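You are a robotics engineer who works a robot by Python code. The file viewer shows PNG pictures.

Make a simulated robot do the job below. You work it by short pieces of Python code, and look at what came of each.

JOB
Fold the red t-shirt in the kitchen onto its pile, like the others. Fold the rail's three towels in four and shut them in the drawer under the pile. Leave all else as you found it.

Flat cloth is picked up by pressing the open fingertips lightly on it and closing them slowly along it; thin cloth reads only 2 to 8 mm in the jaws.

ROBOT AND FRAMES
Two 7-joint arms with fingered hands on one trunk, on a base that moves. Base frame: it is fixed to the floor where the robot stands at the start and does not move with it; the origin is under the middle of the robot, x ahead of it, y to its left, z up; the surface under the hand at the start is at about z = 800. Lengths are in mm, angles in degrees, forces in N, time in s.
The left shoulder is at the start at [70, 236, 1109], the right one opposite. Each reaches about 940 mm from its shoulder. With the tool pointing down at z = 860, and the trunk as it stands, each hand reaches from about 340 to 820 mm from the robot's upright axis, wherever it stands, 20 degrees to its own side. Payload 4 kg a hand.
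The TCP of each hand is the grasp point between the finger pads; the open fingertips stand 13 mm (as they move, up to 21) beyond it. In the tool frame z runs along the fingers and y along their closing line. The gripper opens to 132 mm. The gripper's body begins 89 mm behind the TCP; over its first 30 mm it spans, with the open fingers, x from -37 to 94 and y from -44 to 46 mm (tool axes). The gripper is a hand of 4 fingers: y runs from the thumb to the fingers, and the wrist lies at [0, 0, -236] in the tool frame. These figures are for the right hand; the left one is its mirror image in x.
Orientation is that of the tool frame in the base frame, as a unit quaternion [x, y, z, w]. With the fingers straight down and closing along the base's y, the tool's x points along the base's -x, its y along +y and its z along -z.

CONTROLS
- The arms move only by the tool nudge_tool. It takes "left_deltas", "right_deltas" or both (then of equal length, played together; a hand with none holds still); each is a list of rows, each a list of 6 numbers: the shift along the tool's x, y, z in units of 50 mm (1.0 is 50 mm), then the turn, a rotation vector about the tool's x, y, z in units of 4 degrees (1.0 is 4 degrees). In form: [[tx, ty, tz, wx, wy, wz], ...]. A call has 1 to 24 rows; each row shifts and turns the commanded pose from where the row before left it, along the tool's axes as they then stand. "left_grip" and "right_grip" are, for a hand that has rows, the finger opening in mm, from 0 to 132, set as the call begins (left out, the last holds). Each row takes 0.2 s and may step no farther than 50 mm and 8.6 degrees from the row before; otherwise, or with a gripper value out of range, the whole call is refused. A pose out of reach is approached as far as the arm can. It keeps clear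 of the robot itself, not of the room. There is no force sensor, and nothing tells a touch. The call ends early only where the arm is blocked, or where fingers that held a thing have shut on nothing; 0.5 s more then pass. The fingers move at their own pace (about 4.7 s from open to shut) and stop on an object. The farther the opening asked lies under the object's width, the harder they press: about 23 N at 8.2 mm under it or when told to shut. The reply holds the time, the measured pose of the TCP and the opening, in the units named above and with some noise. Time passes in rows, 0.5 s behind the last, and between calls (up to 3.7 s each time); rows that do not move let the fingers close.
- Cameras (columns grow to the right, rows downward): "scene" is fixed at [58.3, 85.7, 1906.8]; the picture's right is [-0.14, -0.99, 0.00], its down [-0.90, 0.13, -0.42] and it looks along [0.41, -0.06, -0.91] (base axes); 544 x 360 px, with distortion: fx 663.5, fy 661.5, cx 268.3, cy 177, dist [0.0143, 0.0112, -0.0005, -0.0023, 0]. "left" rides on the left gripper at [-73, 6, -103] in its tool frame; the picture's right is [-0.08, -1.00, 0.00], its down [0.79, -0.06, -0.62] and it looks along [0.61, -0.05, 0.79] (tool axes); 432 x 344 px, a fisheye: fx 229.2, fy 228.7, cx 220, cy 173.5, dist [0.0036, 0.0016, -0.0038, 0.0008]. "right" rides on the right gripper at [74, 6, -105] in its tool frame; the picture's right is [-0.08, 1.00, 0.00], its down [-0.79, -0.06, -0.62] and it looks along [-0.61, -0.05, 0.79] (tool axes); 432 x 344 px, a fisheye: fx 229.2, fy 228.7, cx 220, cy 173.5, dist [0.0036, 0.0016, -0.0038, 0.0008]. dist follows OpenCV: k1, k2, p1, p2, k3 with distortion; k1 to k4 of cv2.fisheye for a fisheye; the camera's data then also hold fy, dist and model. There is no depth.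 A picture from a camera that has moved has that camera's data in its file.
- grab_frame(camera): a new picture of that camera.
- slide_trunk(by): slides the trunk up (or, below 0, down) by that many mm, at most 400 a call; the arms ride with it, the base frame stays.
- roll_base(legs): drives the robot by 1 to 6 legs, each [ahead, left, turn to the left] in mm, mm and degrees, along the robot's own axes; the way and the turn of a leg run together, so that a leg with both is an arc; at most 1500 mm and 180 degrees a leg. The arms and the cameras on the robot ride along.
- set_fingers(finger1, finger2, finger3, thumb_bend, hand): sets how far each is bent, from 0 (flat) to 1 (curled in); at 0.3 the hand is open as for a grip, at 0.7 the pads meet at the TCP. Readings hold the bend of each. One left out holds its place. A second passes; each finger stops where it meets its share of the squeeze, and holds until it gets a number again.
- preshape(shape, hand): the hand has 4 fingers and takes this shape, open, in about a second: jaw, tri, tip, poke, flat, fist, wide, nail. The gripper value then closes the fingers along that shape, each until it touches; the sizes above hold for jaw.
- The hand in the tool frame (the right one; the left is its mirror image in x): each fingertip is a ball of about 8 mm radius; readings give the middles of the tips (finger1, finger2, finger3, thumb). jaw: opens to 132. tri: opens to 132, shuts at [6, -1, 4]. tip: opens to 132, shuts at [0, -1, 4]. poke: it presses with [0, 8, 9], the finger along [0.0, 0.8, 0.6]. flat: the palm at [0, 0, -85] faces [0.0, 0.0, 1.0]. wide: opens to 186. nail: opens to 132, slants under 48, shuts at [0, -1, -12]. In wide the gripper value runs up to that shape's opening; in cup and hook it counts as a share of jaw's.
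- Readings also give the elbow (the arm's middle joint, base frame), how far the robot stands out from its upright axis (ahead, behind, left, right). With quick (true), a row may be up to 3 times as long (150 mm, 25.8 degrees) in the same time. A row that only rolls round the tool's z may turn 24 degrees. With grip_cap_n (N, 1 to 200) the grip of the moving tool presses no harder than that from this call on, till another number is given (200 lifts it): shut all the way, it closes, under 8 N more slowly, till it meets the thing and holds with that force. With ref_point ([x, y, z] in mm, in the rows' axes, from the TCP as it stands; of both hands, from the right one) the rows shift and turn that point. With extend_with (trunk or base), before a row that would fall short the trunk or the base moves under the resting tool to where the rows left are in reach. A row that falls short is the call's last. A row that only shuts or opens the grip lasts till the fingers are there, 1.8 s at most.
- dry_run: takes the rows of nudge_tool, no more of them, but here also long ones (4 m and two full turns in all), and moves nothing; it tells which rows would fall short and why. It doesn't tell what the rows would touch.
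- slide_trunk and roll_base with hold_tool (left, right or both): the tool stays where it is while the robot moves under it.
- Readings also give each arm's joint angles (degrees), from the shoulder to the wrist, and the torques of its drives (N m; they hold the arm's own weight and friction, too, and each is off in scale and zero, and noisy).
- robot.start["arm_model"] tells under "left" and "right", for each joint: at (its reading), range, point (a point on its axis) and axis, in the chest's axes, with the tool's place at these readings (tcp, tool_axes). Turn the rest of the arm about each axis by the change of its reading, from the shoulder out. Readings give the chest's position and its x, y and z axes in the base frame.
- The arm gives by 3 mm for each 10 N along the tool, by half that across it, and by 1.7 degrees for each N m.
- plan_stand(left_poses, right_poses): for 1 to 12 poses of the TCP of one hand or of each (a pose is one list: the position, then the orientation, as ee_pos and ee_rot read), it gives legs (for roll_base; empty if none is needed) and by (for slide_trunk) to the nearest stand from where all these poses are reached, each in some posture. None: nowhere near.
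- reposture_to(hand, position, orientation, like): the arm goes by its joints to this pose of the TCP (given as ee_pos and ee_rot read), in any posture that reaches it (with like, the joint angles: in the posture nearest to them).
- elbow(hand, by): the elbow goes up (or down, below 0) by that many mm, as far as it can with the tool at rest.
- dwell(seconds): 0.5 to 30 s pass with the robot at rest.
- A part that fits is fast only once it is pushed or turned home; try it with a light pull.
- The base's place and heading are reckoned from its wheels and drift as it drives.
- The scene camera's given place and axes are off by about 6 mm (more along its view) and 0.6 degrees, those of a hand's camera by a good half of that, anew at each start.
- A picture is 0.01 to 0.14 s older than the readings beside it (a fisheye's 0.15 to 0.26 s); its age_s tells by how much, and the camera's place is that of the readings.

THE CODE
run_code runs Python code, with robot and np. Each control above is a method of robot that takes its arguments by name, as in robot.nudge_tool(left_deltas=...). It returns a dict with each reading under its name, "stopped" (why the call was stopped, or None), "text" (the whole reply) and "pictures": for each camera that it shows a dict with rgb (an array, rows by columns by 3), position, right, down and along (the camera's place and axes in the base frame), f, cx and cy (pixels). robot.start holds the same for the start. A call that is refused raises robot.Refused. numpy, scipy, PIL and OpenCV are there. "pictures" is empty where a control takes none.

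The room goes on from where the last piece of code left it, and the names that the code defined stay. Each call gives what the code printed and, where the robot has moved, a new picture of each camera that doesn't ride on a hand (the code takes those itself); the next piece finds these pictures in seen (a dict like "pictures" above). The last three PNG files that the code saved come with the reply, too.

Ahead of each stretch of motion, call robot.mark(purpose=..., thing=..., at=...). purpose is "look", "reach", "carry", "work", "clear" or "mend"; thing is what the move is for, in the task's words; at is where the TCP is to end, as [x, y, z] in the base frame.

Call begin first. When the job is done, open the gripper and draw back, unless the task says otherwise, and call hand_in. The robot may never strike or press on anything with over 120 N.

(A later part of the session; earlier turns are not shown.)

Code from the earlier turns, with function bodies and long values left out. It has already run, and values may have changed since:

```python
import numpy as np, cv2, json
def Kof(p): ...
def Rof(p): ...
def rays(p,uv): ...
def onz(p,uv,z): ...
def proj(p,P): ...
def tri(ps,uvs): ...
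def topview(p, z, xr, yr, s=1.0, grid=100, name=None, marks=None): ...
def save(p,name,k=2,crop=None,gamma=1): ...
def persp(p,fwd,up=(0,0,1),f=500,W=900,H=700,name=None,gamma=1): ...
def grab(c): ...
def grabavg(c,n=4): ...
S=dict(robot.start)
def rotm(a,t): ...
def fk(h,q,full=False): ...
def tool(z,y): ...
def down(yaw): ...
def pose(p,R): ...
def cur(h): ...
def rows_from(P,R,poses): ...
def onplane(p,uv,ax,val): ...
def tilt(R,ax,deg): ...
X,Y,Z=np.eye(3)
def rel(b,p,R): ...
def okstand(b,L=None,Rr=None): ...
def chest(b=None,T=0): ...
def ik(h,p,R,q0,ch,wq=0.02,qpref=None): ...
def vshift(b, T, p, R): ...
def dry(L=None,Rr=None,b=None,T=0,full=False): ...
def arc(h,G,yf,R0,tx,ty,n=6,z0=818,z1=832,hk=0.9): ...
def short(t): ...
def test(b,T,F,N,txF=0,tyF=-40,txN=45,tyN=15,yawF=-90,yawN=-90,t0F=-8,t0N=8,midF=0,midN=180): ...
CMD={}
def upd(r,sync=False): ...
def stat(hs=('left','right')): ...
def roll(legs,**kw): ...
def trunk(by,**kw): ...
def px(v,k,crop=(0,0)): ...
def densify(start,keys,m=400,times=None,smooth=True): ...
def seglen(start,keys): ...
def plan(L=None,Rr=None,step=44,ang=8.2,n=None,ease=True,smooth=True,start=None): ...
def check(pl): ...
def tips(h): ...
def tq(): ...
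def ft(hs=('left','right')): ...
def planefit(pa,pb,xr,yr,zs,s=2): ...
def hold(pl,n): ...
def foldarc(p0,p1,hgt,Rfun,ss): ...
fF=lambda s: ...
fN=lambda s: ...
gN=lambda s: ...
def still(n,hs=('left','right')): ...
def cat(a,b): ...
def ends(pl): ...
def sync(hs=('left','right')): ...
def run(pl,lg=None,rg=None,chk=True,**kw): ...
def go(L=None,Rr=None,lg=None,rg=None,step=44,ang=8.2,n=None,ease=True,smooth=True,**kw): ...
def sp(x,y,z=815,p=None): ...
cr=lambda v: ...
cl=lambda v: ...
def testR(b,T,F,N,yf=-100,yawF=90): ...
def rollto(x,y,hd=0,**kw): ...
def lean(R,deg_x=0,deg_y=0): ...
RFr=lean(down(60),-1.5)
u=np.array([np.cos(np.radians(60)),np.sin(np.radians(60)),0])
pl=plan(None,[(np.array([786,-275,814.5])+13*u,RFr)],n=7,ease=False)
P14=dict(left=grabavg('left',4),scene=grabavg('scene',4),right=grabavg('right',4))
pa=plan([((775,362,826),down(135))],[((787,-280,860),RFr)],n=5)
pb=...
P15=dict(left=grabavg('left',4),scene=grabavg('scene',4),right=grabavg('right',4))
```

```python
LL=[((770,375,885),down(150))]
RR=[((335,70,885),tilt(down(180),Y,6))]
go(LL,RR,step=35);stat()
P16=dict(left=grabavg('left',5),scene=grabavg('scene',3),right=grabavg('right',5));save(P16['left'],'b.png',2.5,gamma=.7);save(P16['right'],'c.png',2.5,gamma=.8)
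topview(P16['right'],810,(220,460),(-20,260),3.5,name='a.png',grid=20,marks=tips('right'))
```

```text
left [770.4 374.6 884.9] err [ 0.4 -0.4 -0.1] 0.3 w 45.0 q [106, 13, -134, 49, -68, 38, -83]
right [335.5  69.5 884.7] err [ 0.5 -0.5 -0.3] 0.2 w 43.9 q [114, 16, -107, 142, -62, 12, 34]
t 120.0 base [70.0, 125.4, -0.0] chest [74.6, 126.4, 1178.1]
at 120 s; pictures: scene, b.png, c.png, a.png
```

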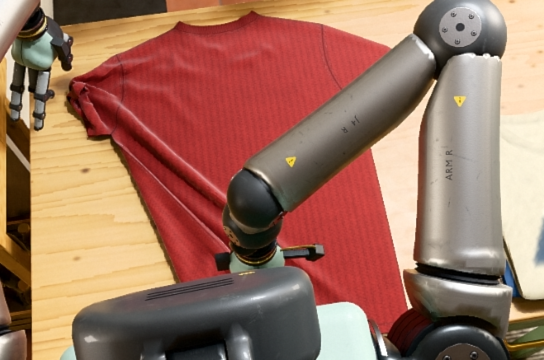

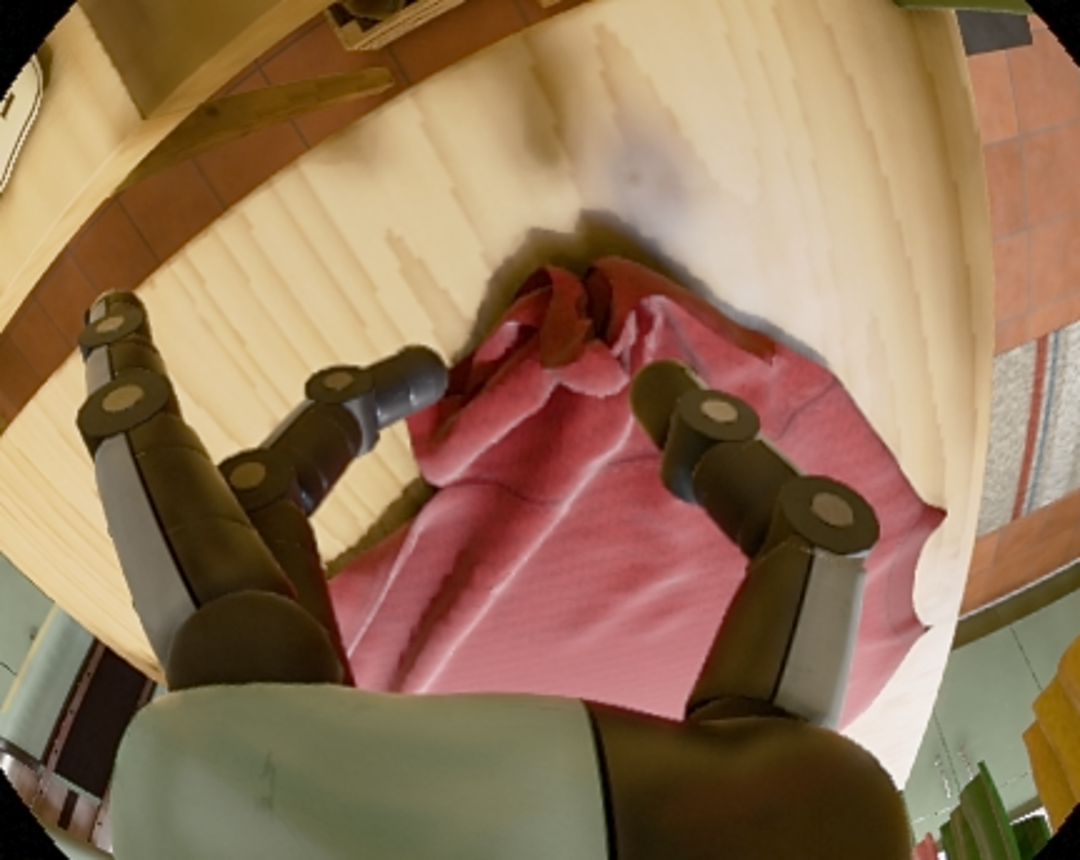

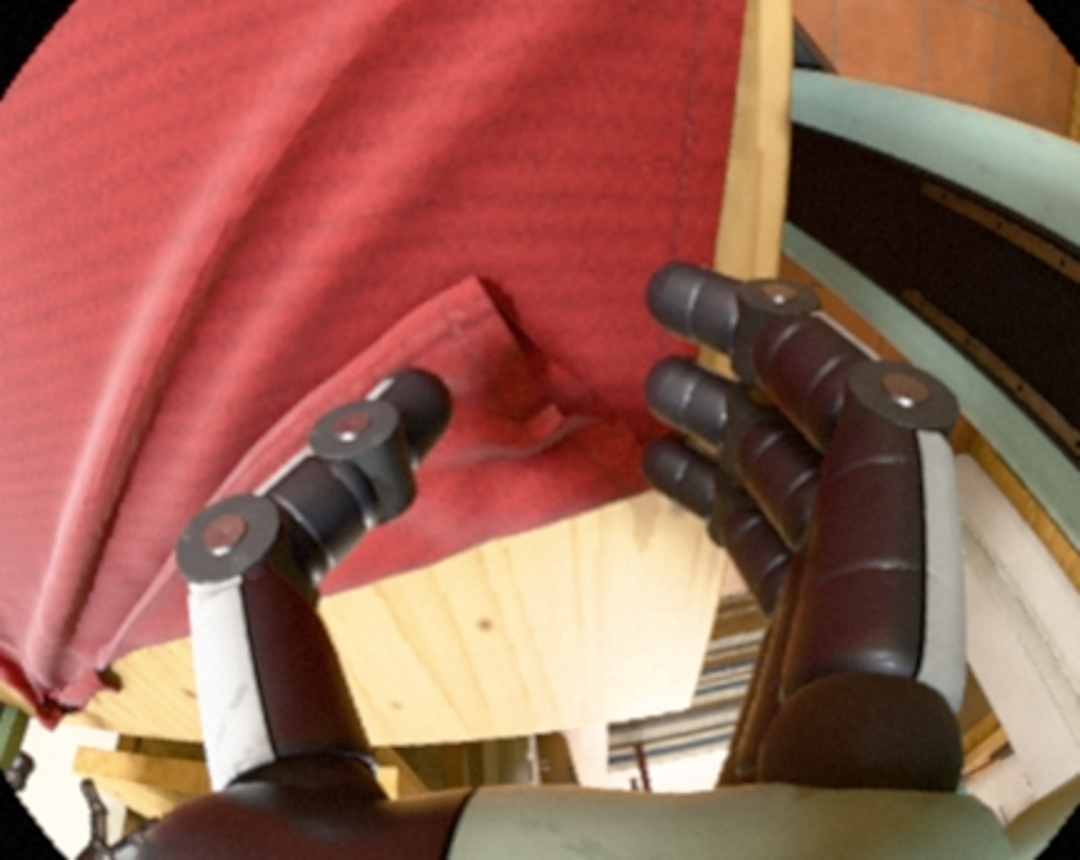

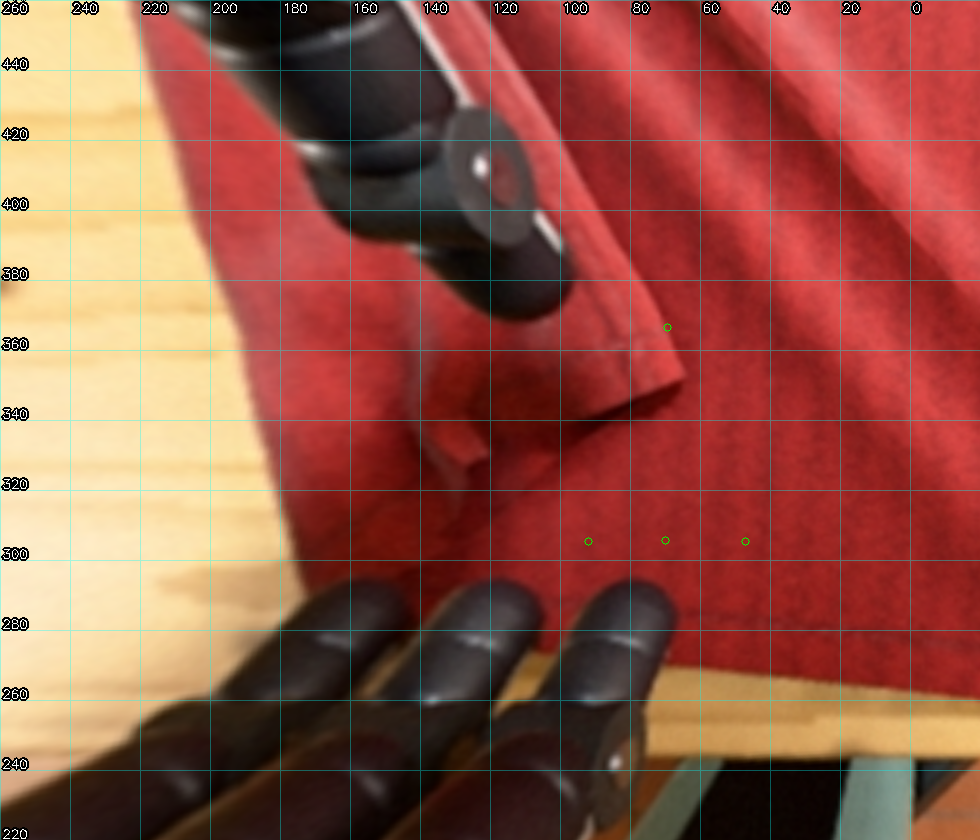

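```python
print(onz(P16['left'],[px(v,2.5) for v in [(560,365),(600,392),(560,270),(610,260),(430,482),(835,372),(412,420)]],820).round())
LL=[((790,355,856),down(150))]
RR=[((364,80,842),tilt(down(212),Y,2))]
go(LL,RR,step=25,rg=36,lg=36);stat()
P17=dict(left=grabavg('left',5),right=grabavg('right',6));save(P17['left'],'b.png',2.5,gamma=.7);save(P17['right'],'c.png',2.5,gamma=.8)
```

```text
[[762. 347. 820.]
 [770. 331. 820.]
 [777. 379. 820.]
 [792. 375. 820.]
 [691. 320. 820.]
 [855. 302. 820.]
 [702. 349. 820.]]
left [791.5 353.6 856.4] err [ 1.5 -1.4  0.4] 0.1 w 35.6 q [100, 5, -141, 35, -65, 45, -84]
right [364.8  79.4 841.7] err [ 0.8 -0.6 -0.3] 0.1 w 35.4 q [110, 12, -114, 137, -61, 2, -1]
t 121.6 base [70.0, 125.4, -0.0] chest [74.6, 126.3, 1178.4]
at 122 s; pictures: scene, b.png, c.png
```

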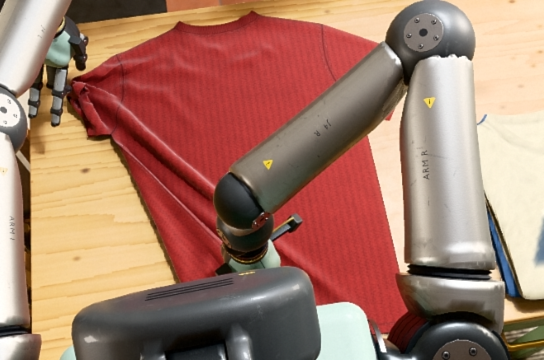

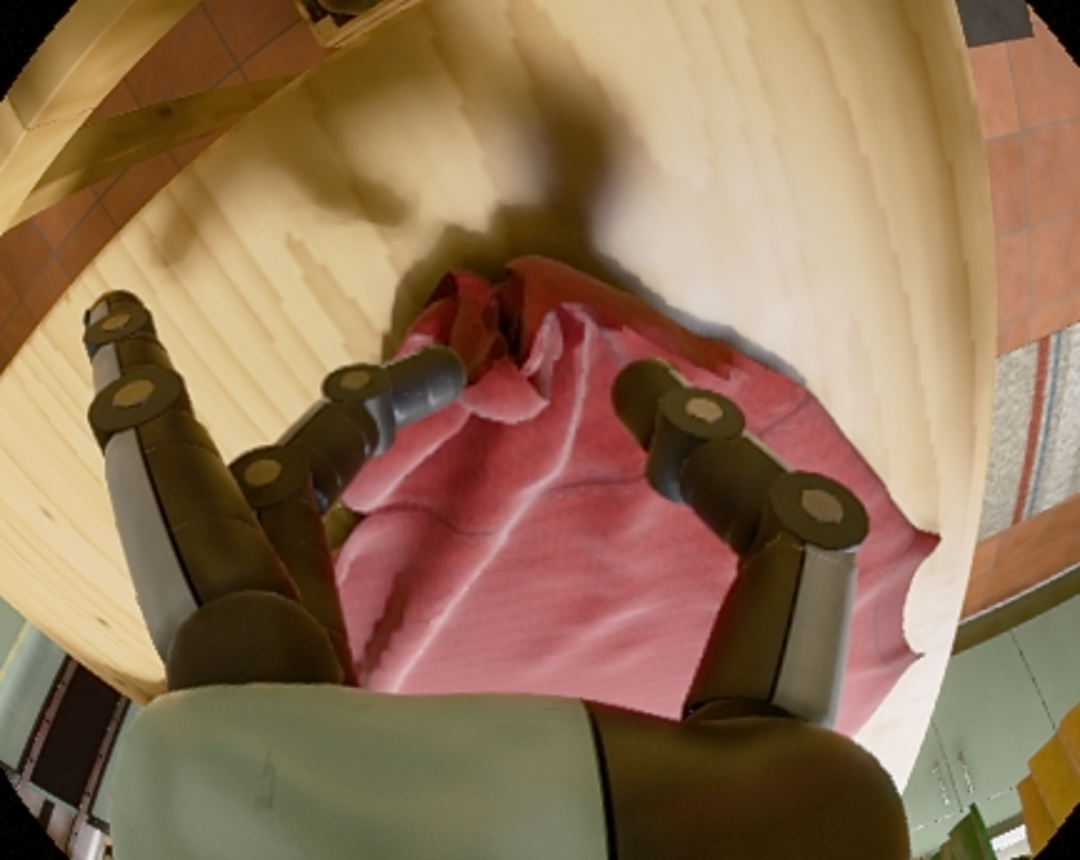

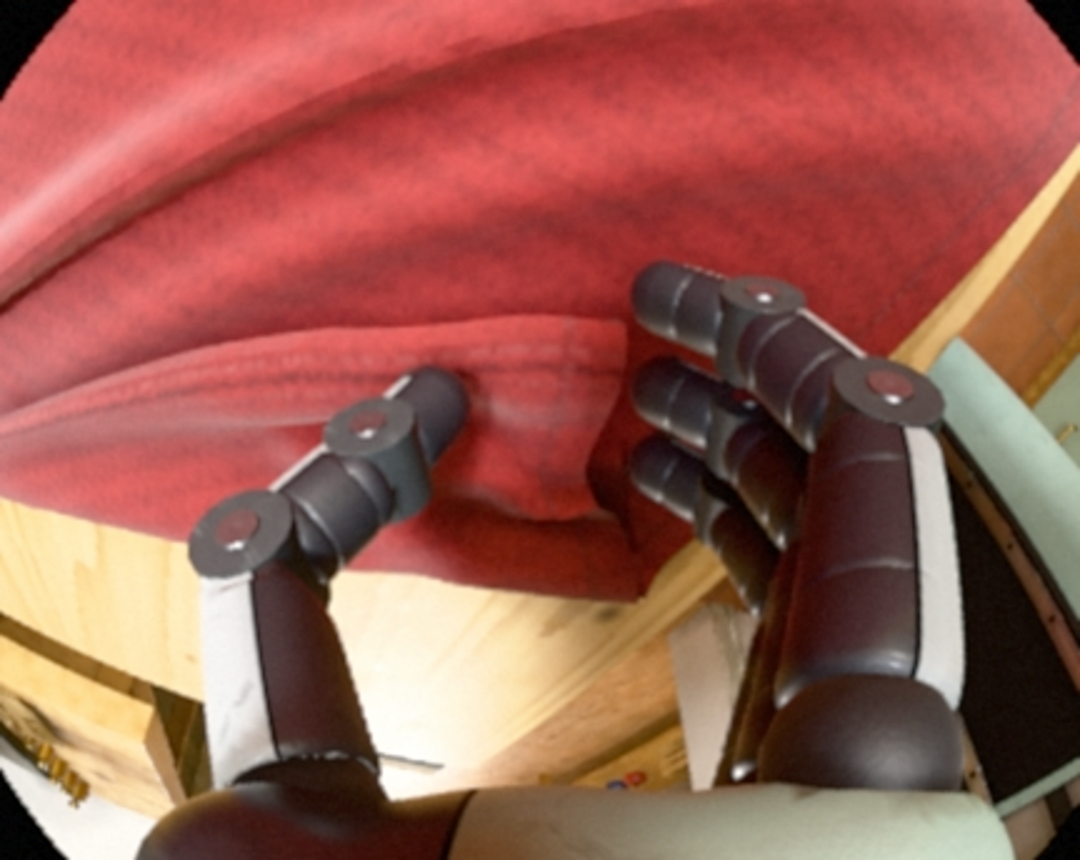

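```python
T=lambda pa,ua,pb,ub,k=2.5:tri([pa,pb],[px(ua,k),px(ub,k)])
a,b_=P16['right'],P17['right']
for n,u,v in [('corner',(475,277),(627,323)),('stitch',(457,324),(572,350)),('cusp',(552,405),(585,487)),('knot',(485,624),(240,590))]: print(n,T(a,u,b_,v))
print(onz(b_,[px(v,2.5) for v in [(641,600),(627,323),(600,430),(440,325),(250,340)]],812).round())
a,b_=P16['left'],P17['left']
for n,u,v in [('light tip',(629,381),(549,403)),('S',(835,372),(807,384)),('top',(545,266),(450,270)),('top2',(610,257),(530,256)),('ridge',(650,296),(570,305)),('low',(432,484),(352,512))]: print(n,T(a,u,b_,v))
print(tips('right'))
```

```text
corner (array([351.4,  61.6, 818.7]), [0.1, 0.1])
stitch (array([359.6,  76.2, 818.4]), [1.0, 1.0])
cusp (array([331. , 117.5, 815.5]), [0.7, 0.7])
knot (array([426.5, 416. , 710.1]), [26.0, 26.0])
[[275. 168. 812.]
 [349.  64. 812.]
 [337.  99. 812.]
 [392.  87. 812.]
 [442. 114. 812.]]
light tip (array([781. , 331.1, 820.3]), [0.2, 0.2])
S (array([864.3, 277.2, 788.7]), [0.6, 0.6])
top (array([769.7, 375.5, 801.2]), [0.2, 0.2])
top2 (array([790.9, 365.5, 791.1]), [0.4, 0.4])
ridge (array([798.9, 355. , 813.3]), [0.2, 0.2])
low (array([681.7, 308.3, 805.5]), [0.3, 0.3])
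[[354.6  45.4 836.4]
 [341.8  65.7 837.5]
 [331.   84.5 837.2]
 [387.3  94.  836.8]]
at 122 s; pictures: none, as the robot has not moved
```

```python
RN=lean(tilt(down(212),Y,1),-1)
RL=down(135)
go([((776,345,845),RL),((776,345,823),RL)],[((372,87,832),RN),((372,87,820.5),RN)],step=12)
run(still(1),lg=0,rg=0);stat();ft()
go([((772,362,862),RL)],[((350,115,850),RN)],step=15);stat()
P18=dict(left=grabavg('left',4),right=grabavg('right',4));save(P18['left'],'b.png',2.5,gamma=.7);save(P18['right'],'c.png',2.5,gamma=.8)
```

```text
left [776.6 344.3 822.4] err [ 0.6 -0.7 -0.6] 0.1 w 0.0 q [97, 8, -132, 41, -66, 35, -97]
right [372.7  86.5 821.1] err [ 0.7 -0.5  0.6] 0.1 w 0.0 q [108, 10, -116, 133, -61, 0, -3]
t 125.8 base [70.0, 125.4, -0.0] chest [74.7, 126.4, 1177.7]
left tips z [824.9, 815.6, 825.8, 817.4] bend [0.13, 0.71, 0.13, 0.7] rel z [-2.5, 6.8, -3.3, 5.0]
right tips z [821.1, 814.6, 820.1, 819.4] bend [0.78, 0.66, 0.78, 0.71] rel z [-0.5, 6.9, 0.8, 1.6]
left [772.4 360.7 861.9] err [ 0.4 -1.3 -0.1] 0.1 w 0.0 q [102, 12, -132, 46, -68, 35, -98]
right [350.5 114.6 849.8] err [ 0.5 -0.4 -0.2] 0.1 w 0.0 q [110, 5, -110, 135, -63, 4, 5]
t 127.9 base [70.0, 125.4, -0.0] chest [74.7, 126.7, 1177.7]
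at 128 s; pictures: scene, b.png, c.png
```

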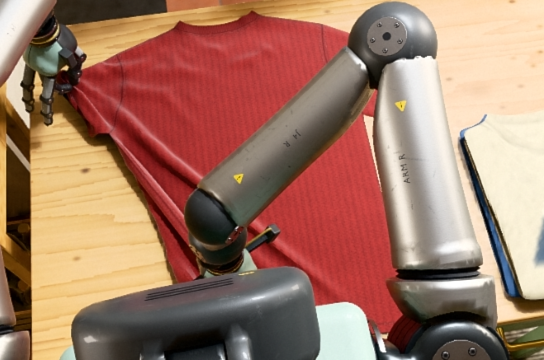

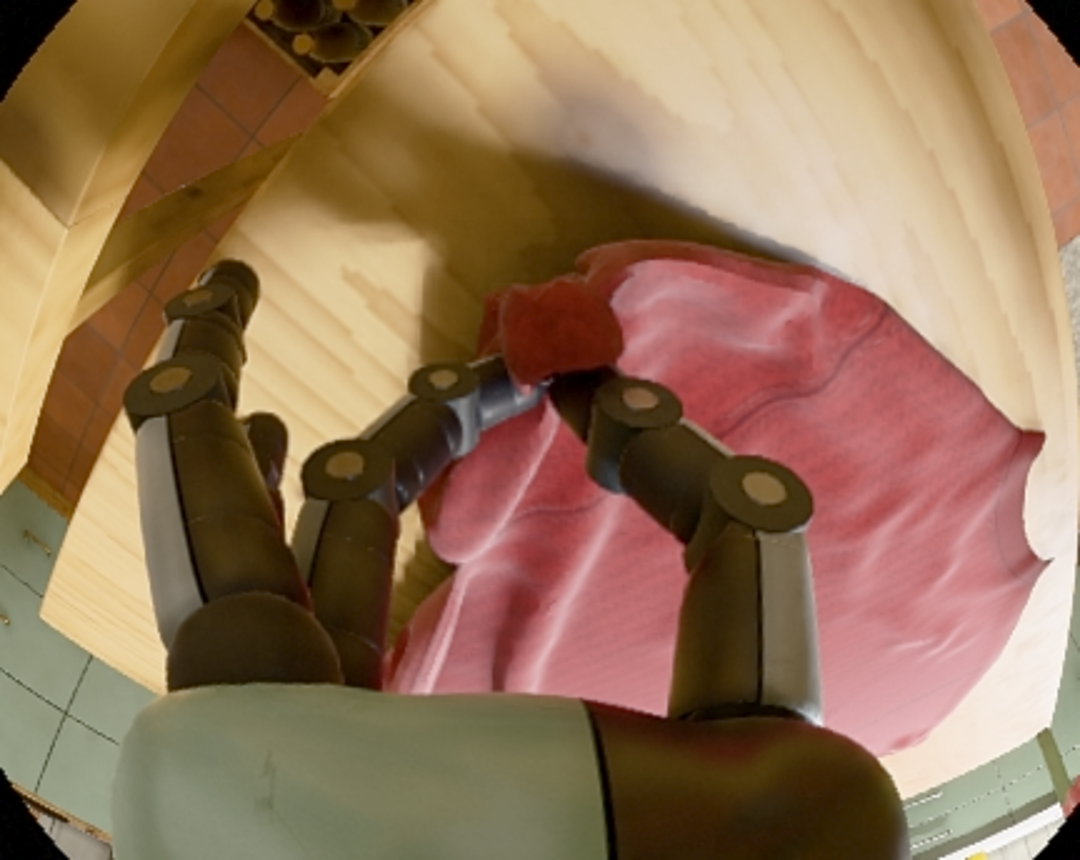

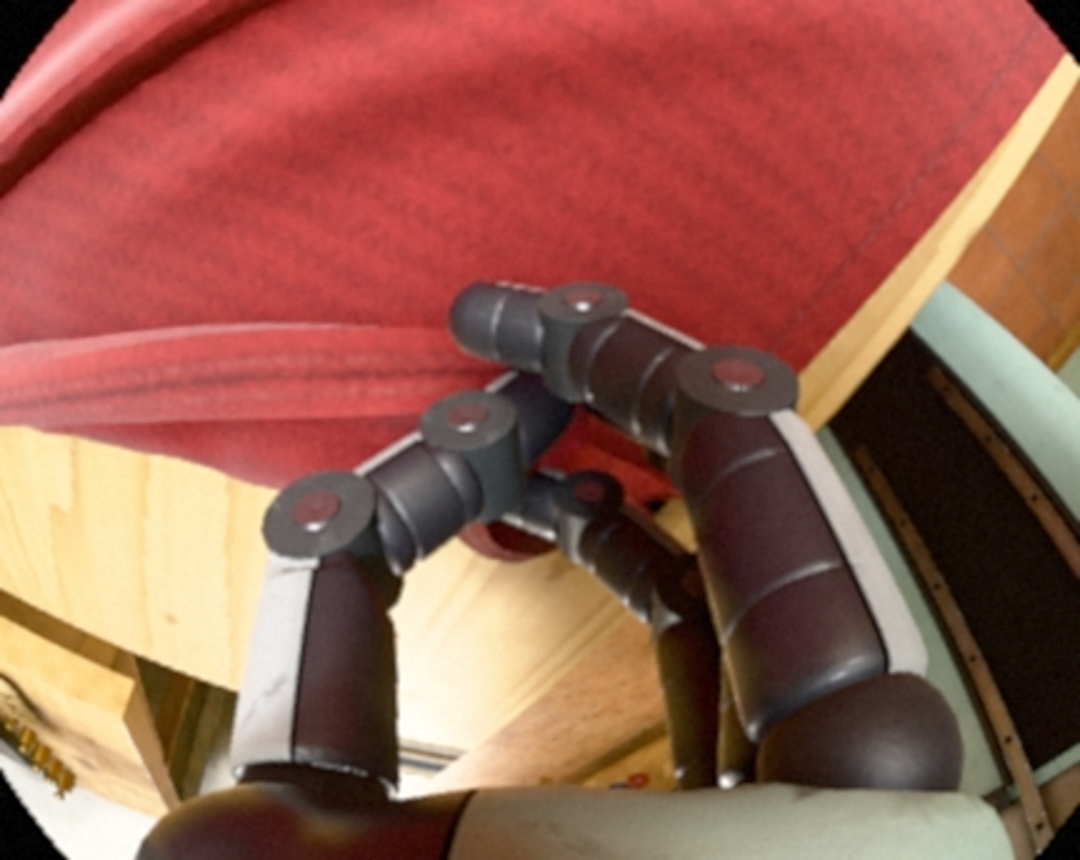

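```python
robot.mark(purpose='mend',thing='red t-shirt, lay the left side flat',at=[275,300,830])
LL=[((760,385,858),down(135)),((745,412,838),down(135))]
RR=[((300,205,868),tilt(tilt(down(195),X,5),Y,6)),((272,298,830),tilt(tilt(down(180),X,12),Y,8))]
go(LL,RR,step=20);stat()
P18=dict(left=grabavg('left',4),right=grabavg('right',4),scene=grabavg('scene',3));save(P18['left'],'b.png',2,gamma=.7);save(P18['right'],'c.png',2,gamma=.8)
topview(P18['scene'],805,(200,1000),(-400,480),1.2,name='a.png')
```

```text
left [746.  410.4 837.3] err [ 1.  -1.6 -0.7] 0.2 w 0.0 q [103, 22, -129, 57, -66, 28, -98]
right [272.6 298.2 830.2] err [0.6 0.2 0.2] 0.2 w 0.0 q [100, -15, -104, 117, -57, -1, 43]
t 131.9 base [70.0, 125.4, -0.0] chest [74.4, 127.6, 1177.6]
at 132 s; pictures: scene, b.png, c.png, a.png
```

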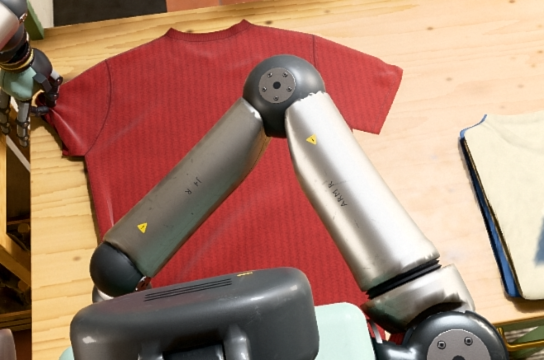

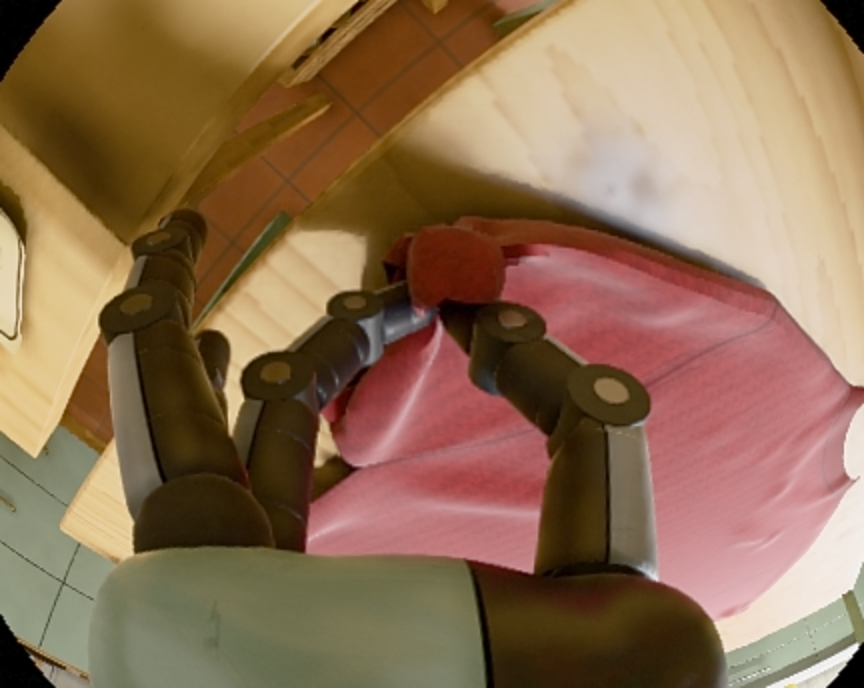

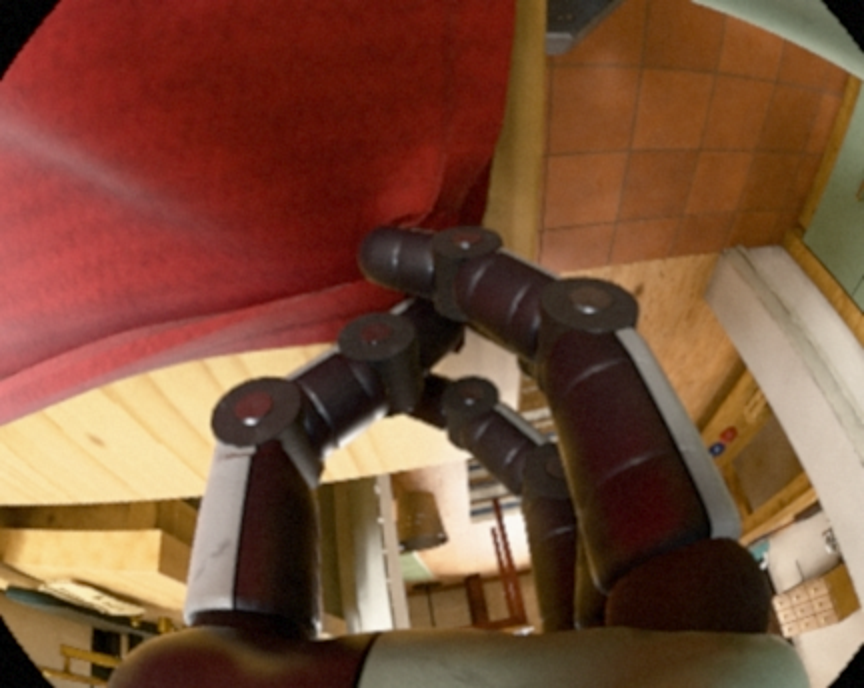

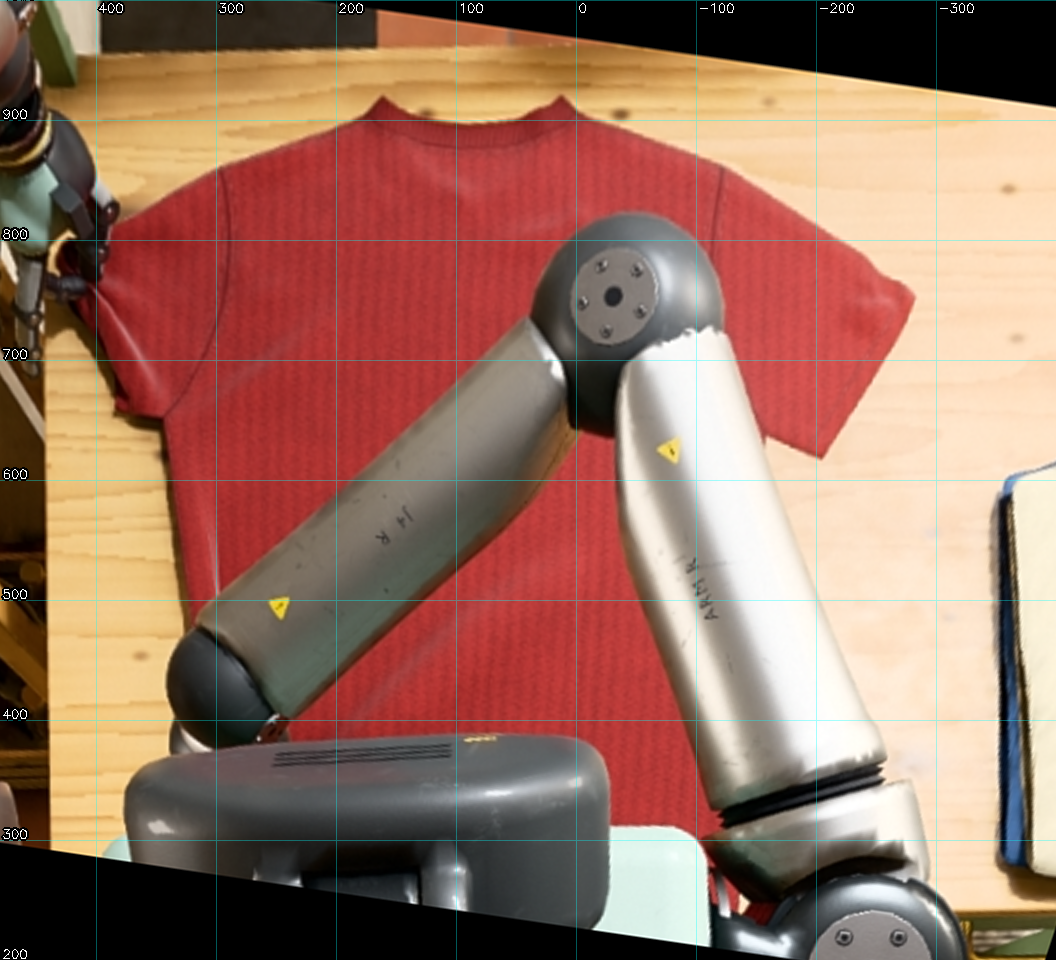

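```python
robot.mark(purpose='work',thing='red t-shirt, fold the left side in',at=[738,50,835])
Rl=lambda s:tilt(down(135+35*s),Y,-32*s)
LL=[((748,370,875),Rl(.1)),((746,230,888),Rl(.5)),((740,110,865),Rl(.85)),((738,78,845),Rl(1))]
RR=[((274,285,852),tilt(tilt(down(180),X,10),Y,8)),((274,245,866),tilt(tilt(down(180),X,8),Y,8)),((272,190,848),tilt(tilt(down(180),X,6),Y,10)),((271,168,834),tilt(tilt(down(180),X,5),Y,12))]
go(LL,RR,step=22);stat()
P19=dict(left=grabavg('left',4),right=grabavg('right',4),scene=grabavg('scene',3));save(P19['left'],'b.png',2,gamma=.7);save(P19['right'],'c.png',2,gamma=.8)
topview(P19['scene'],805,(200,1000),(-400,480),1.2,name='a.png')
```

```text
left [737.2  77.1 852.4] err [-0.8 -0.9  7.4] 1.5 w 0.0 q [97, 0, -110, 75, -65, -18, -25]
right [271.5 167.4 834.1] err [ 0.5 -0.6  0.1] 0.3 w 0.0 q [101, 1, -106, 133, -60, 3, 41]
t 136.7 base [70.0, 125.5, -0.0] chest [72.5, 126.8, 1178.2]
at 137 s; pictures: scene, b.png, c.png, a.png
```

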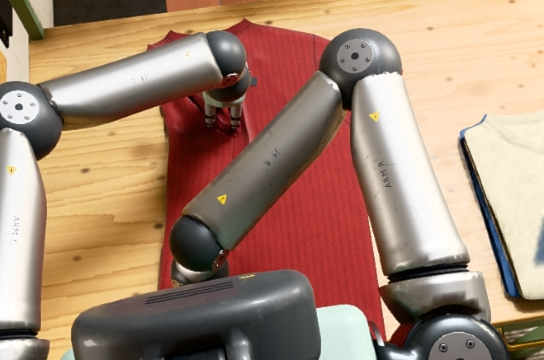

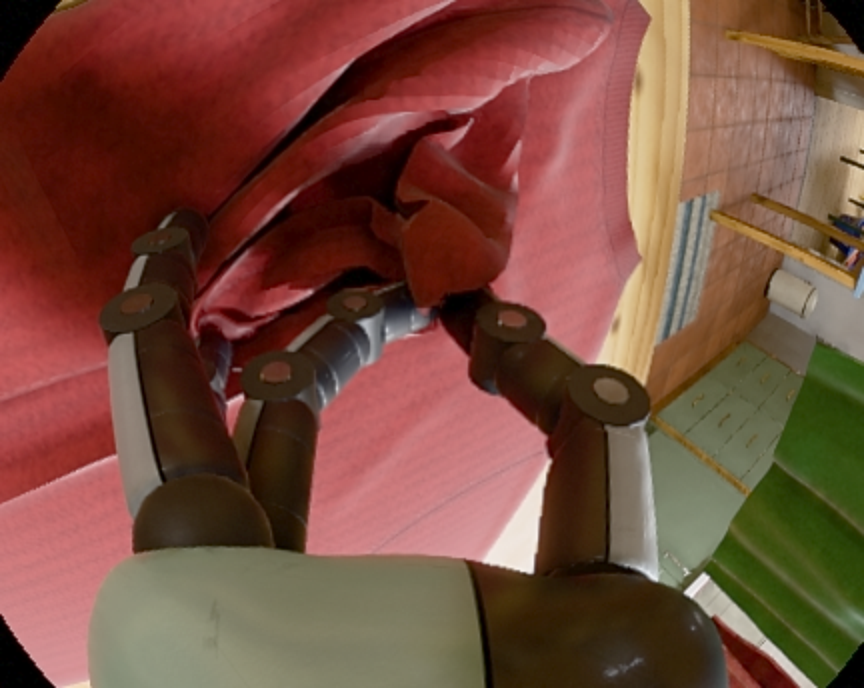

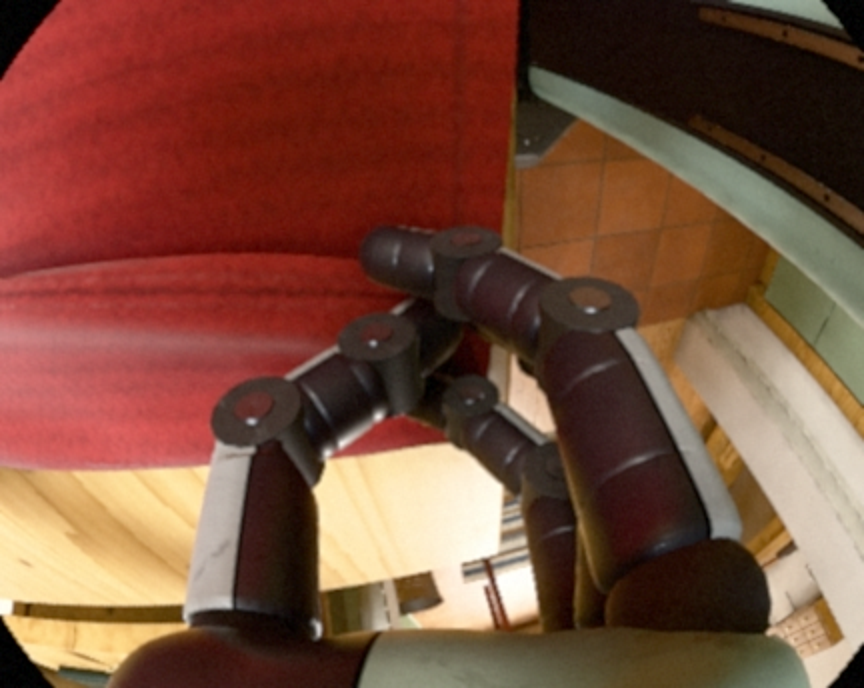

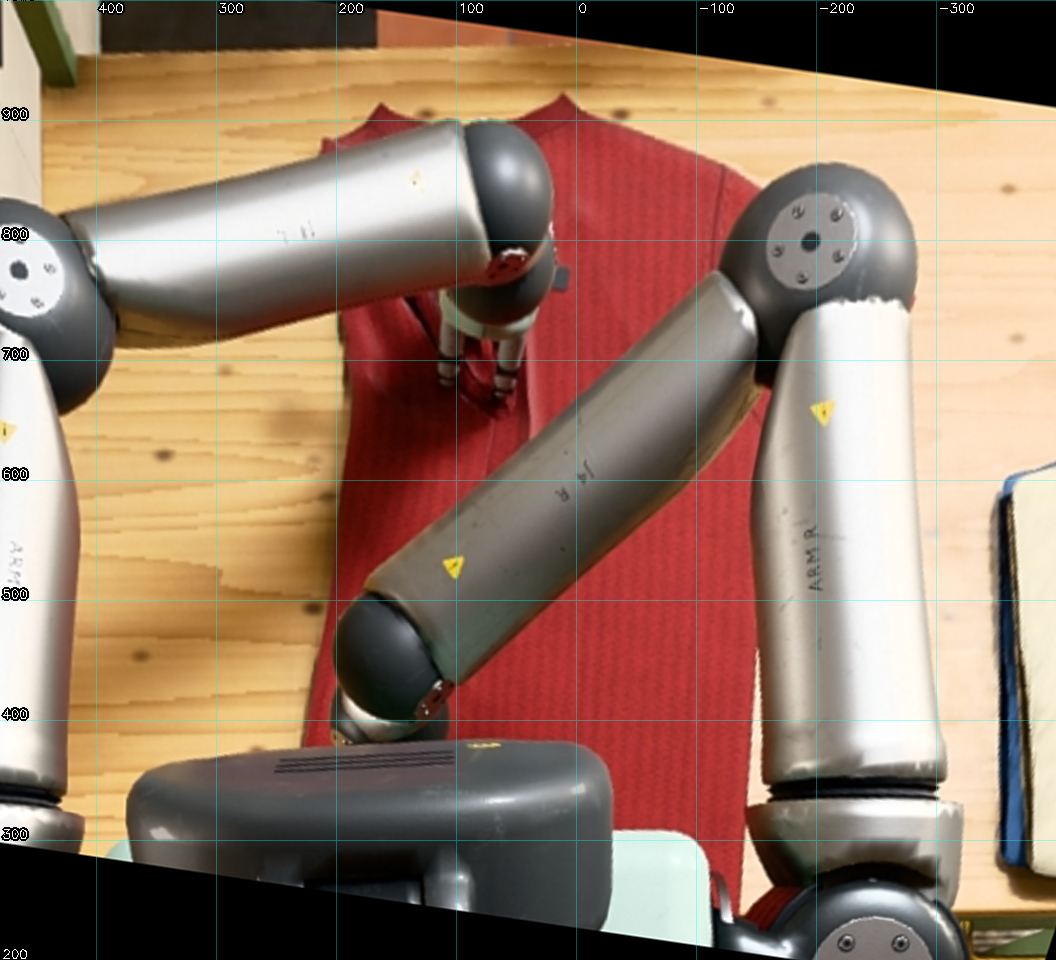

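```python
robot.mark(purpose='mend',thing='red t-shirt, draw out the ridge at the left armpit',at=[738,104,849])
Rk=CMD['left'][1]
go([((738,104,848),Rk)],None,step=8);stat(('left',))
go([((739,104,872),tilt(down(180),Y,-18)),((739,85,868),tilt(down(235),Y,-18))],None,step=15);stat(('left',));ft(('left',))
P19=dict(left=grabavg('left',4),scene=grabavg('scene',3));save(P19['left'],'b.png',2,gamma=.7)
topview(P19['scene'],805,(200,1000),(-400,480),1.2,name='a.png')
topview(P19['left'],800,(600,960),(-60,300),2.5,name='c.png',grid=50,marks=tips('left'))
```

```text
left [737.4  99.  853.2] err [-0.6 -5.   5.2] 1.2 w 0.0 q [98, 4, -110, 80, -64, -20, -24]
t 138.4 base [70.0, 125.4, -0.0] chest [73.1, 125.7, 1178.1]
left [739.4  83.5 867.5] err [ 0.4 -1.5 -0.5] 0.1 w 0.0 q [94, -2, -100, 60, -75, -7, 27]
t 142.0 base [70.0, 125.4, -0.0] chest [74.6, 125.8, 1176.8]
left tips z [844.3, 860.1, 855.9, 864.7] bend [0.27, 0.71, 0.27, 0.7] rel z [4.0, 6.8, 3.7, 5.0]
at 142 s; pictures: scene, b.png, a.png, c.png
```

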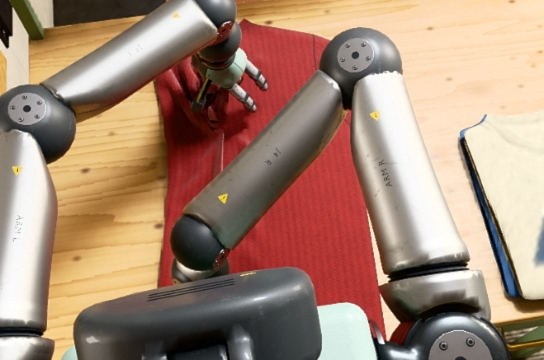

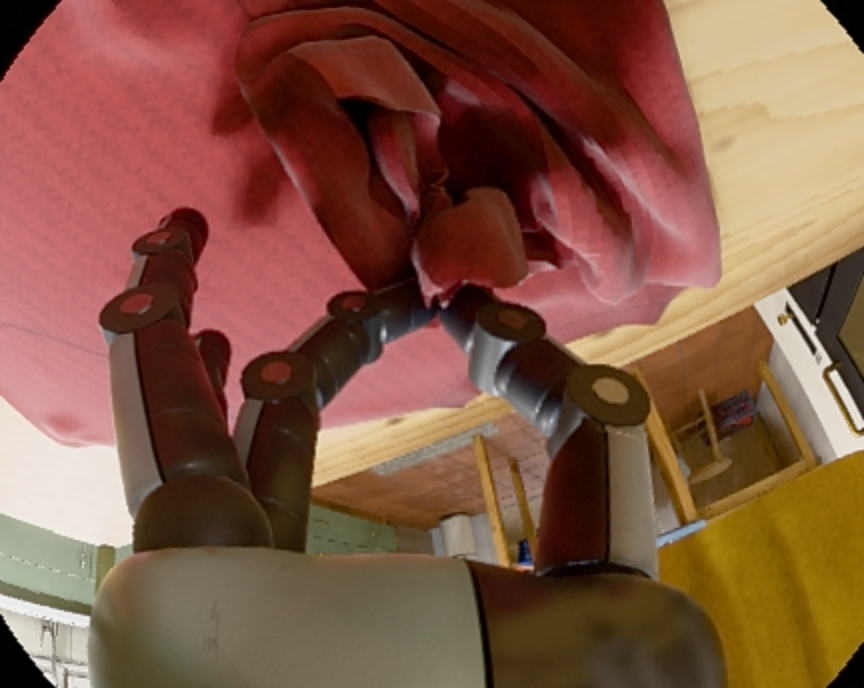

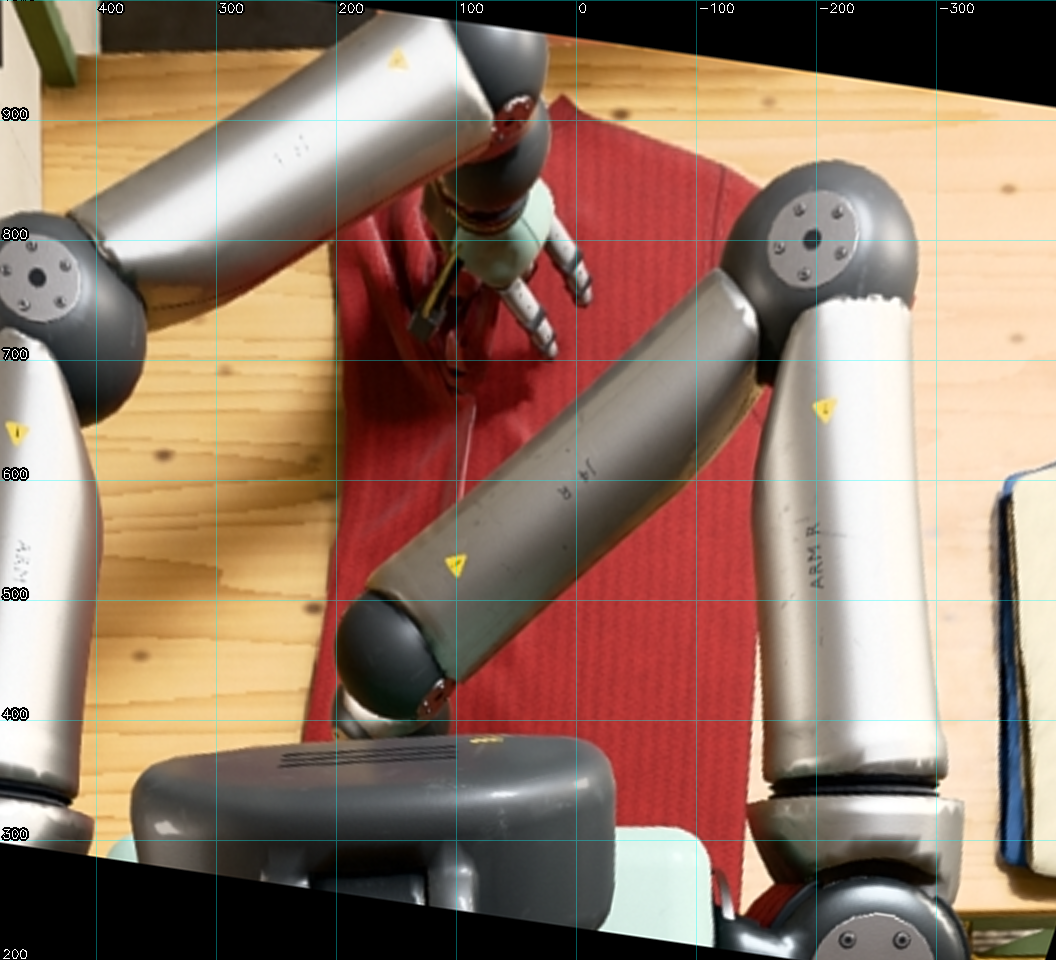

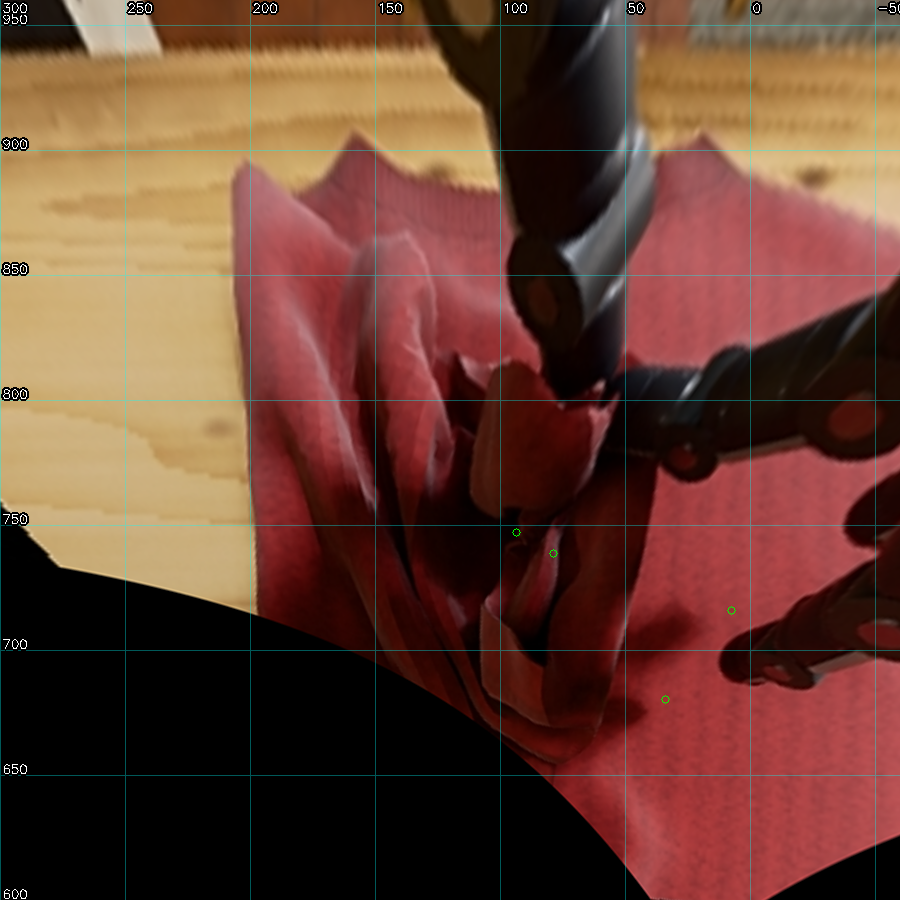

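```python
robot.mark(purpose='work',thing='red t-shirt, lay the left sleeve flat',at=[745,10,845])
Rq=tilt(down(262),Y,-26)
go([((745,12,843),Rq)],[((266,160,826),tilt(tilt(down(180),X,5),Y,12))],step=12,ang=4);stat();ft(('left',))
P19=dict(left=grabavg('left',4),scene=grabavg('scene',3));save(P19['left'],'b.png',2,gamma=.7)
topview(P19['scene'],805,(200,1000),(-400,480),1.2,name='a.png')
```

```text
left [745.5  10.1 842.2] err [ 0.5 -1.9 -0.8] 0.3 w 0.0 q [89, -12, -98, 51, -71, -20, 54]
right [266.5 158.9 825.7] err [ 0.5 -1.1 -0.3] 0.2 w 0.0 q [100, 1, -107, 135, -60, 1, 42]
t 145.0 base [70.0, 125.4, -0.0] chest [74.5, 125.5, 1176.8]
left tips z [823.8, 835.9, 843.9, 838.2] bend [0.27, 0.71, 0.27, 0.7] rel z [4.0, 6.8, 3.7, 5.0]
at 145 s; pictures: scene, b.png, a.png
```

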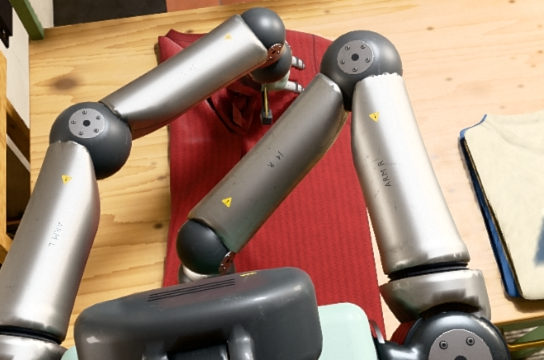

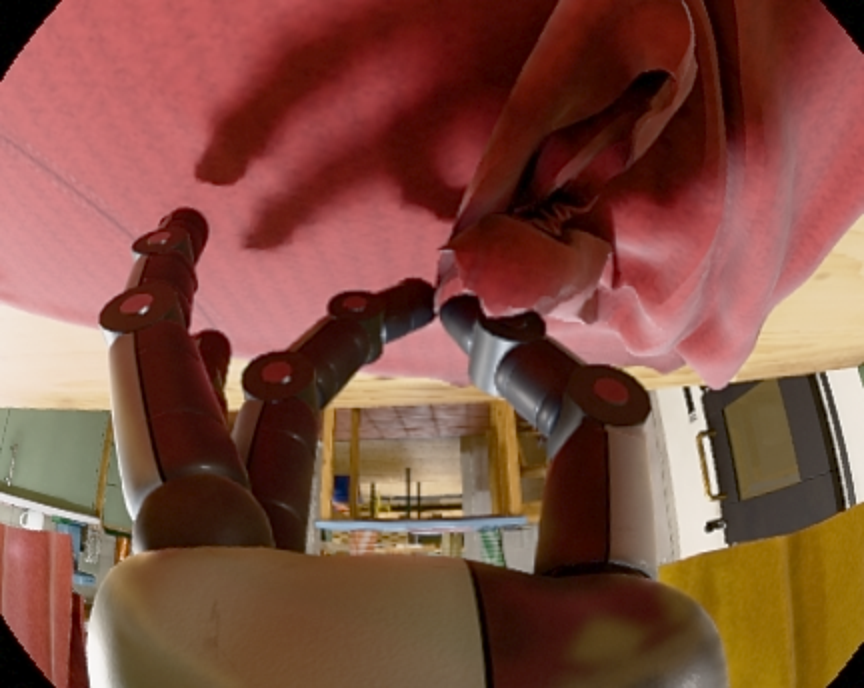

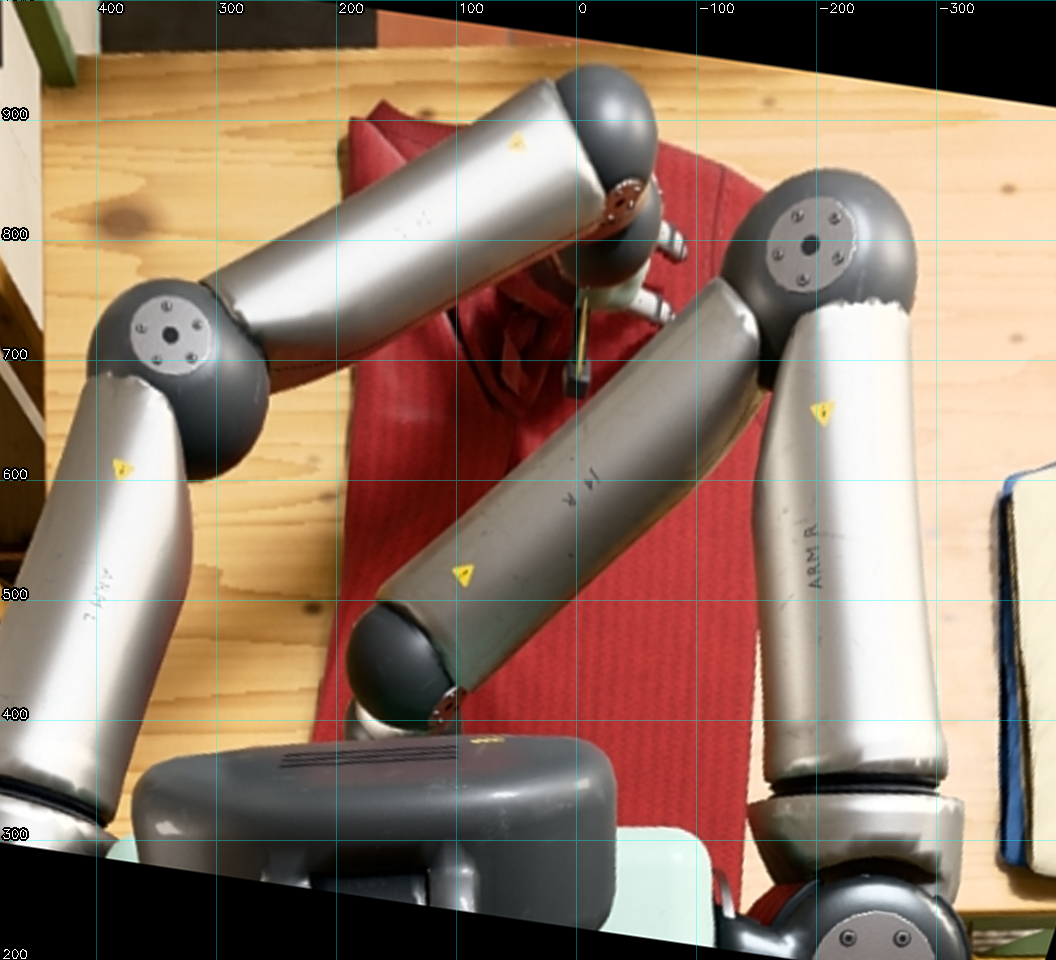

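```python
robot.mark(purpose='mend',thing='red t-shirt, open the left side to regrip the cuff',at=[744,405,835])
LL=[((745,90,885),tilt(down(225),Y,-16)),((746,300,885),down(160)),((744,405,836),down(135))]
RR=[((270,190,850),tilt(tilt(down(180),X,6),Y,10)),((273,260,858),tilt(tilt(down(180),X,10),Y,8)),((272,296,830),tilt(tilt(down(180),X,12),Y,8))]
go(LL,RR,step=28);stat()
P20=dict(left=grabavg('left',4),right=grabavg('right',4),scene=grabavg('scene',3));save(P20['left'],'b.png',2,gamma=.7);save(P20['right'],'c.png',2,gamma=.8)
topview(P20['scene'],805,(200,1000),(-400,480),1.2,name='a.png')
```

```text
left [745.3 404.4 835.5] err [ 1.3 -0.6 -0.5] 0.3 w 0.0 q [103, 21, -130, 58, -65, 28, -96]
right [272.2 295.8 830. ] err [ 0.2 -0.2  0. ] 0.2 w 0.0 q [100, -15, -104, 118, -57, -2, 43]
t 150.0 base [70.0, 125.4, -0.0] chest [74.3, 127.7, 1177.6]
at 153 s; pictures: scene, b.png, c.png, a.png
```

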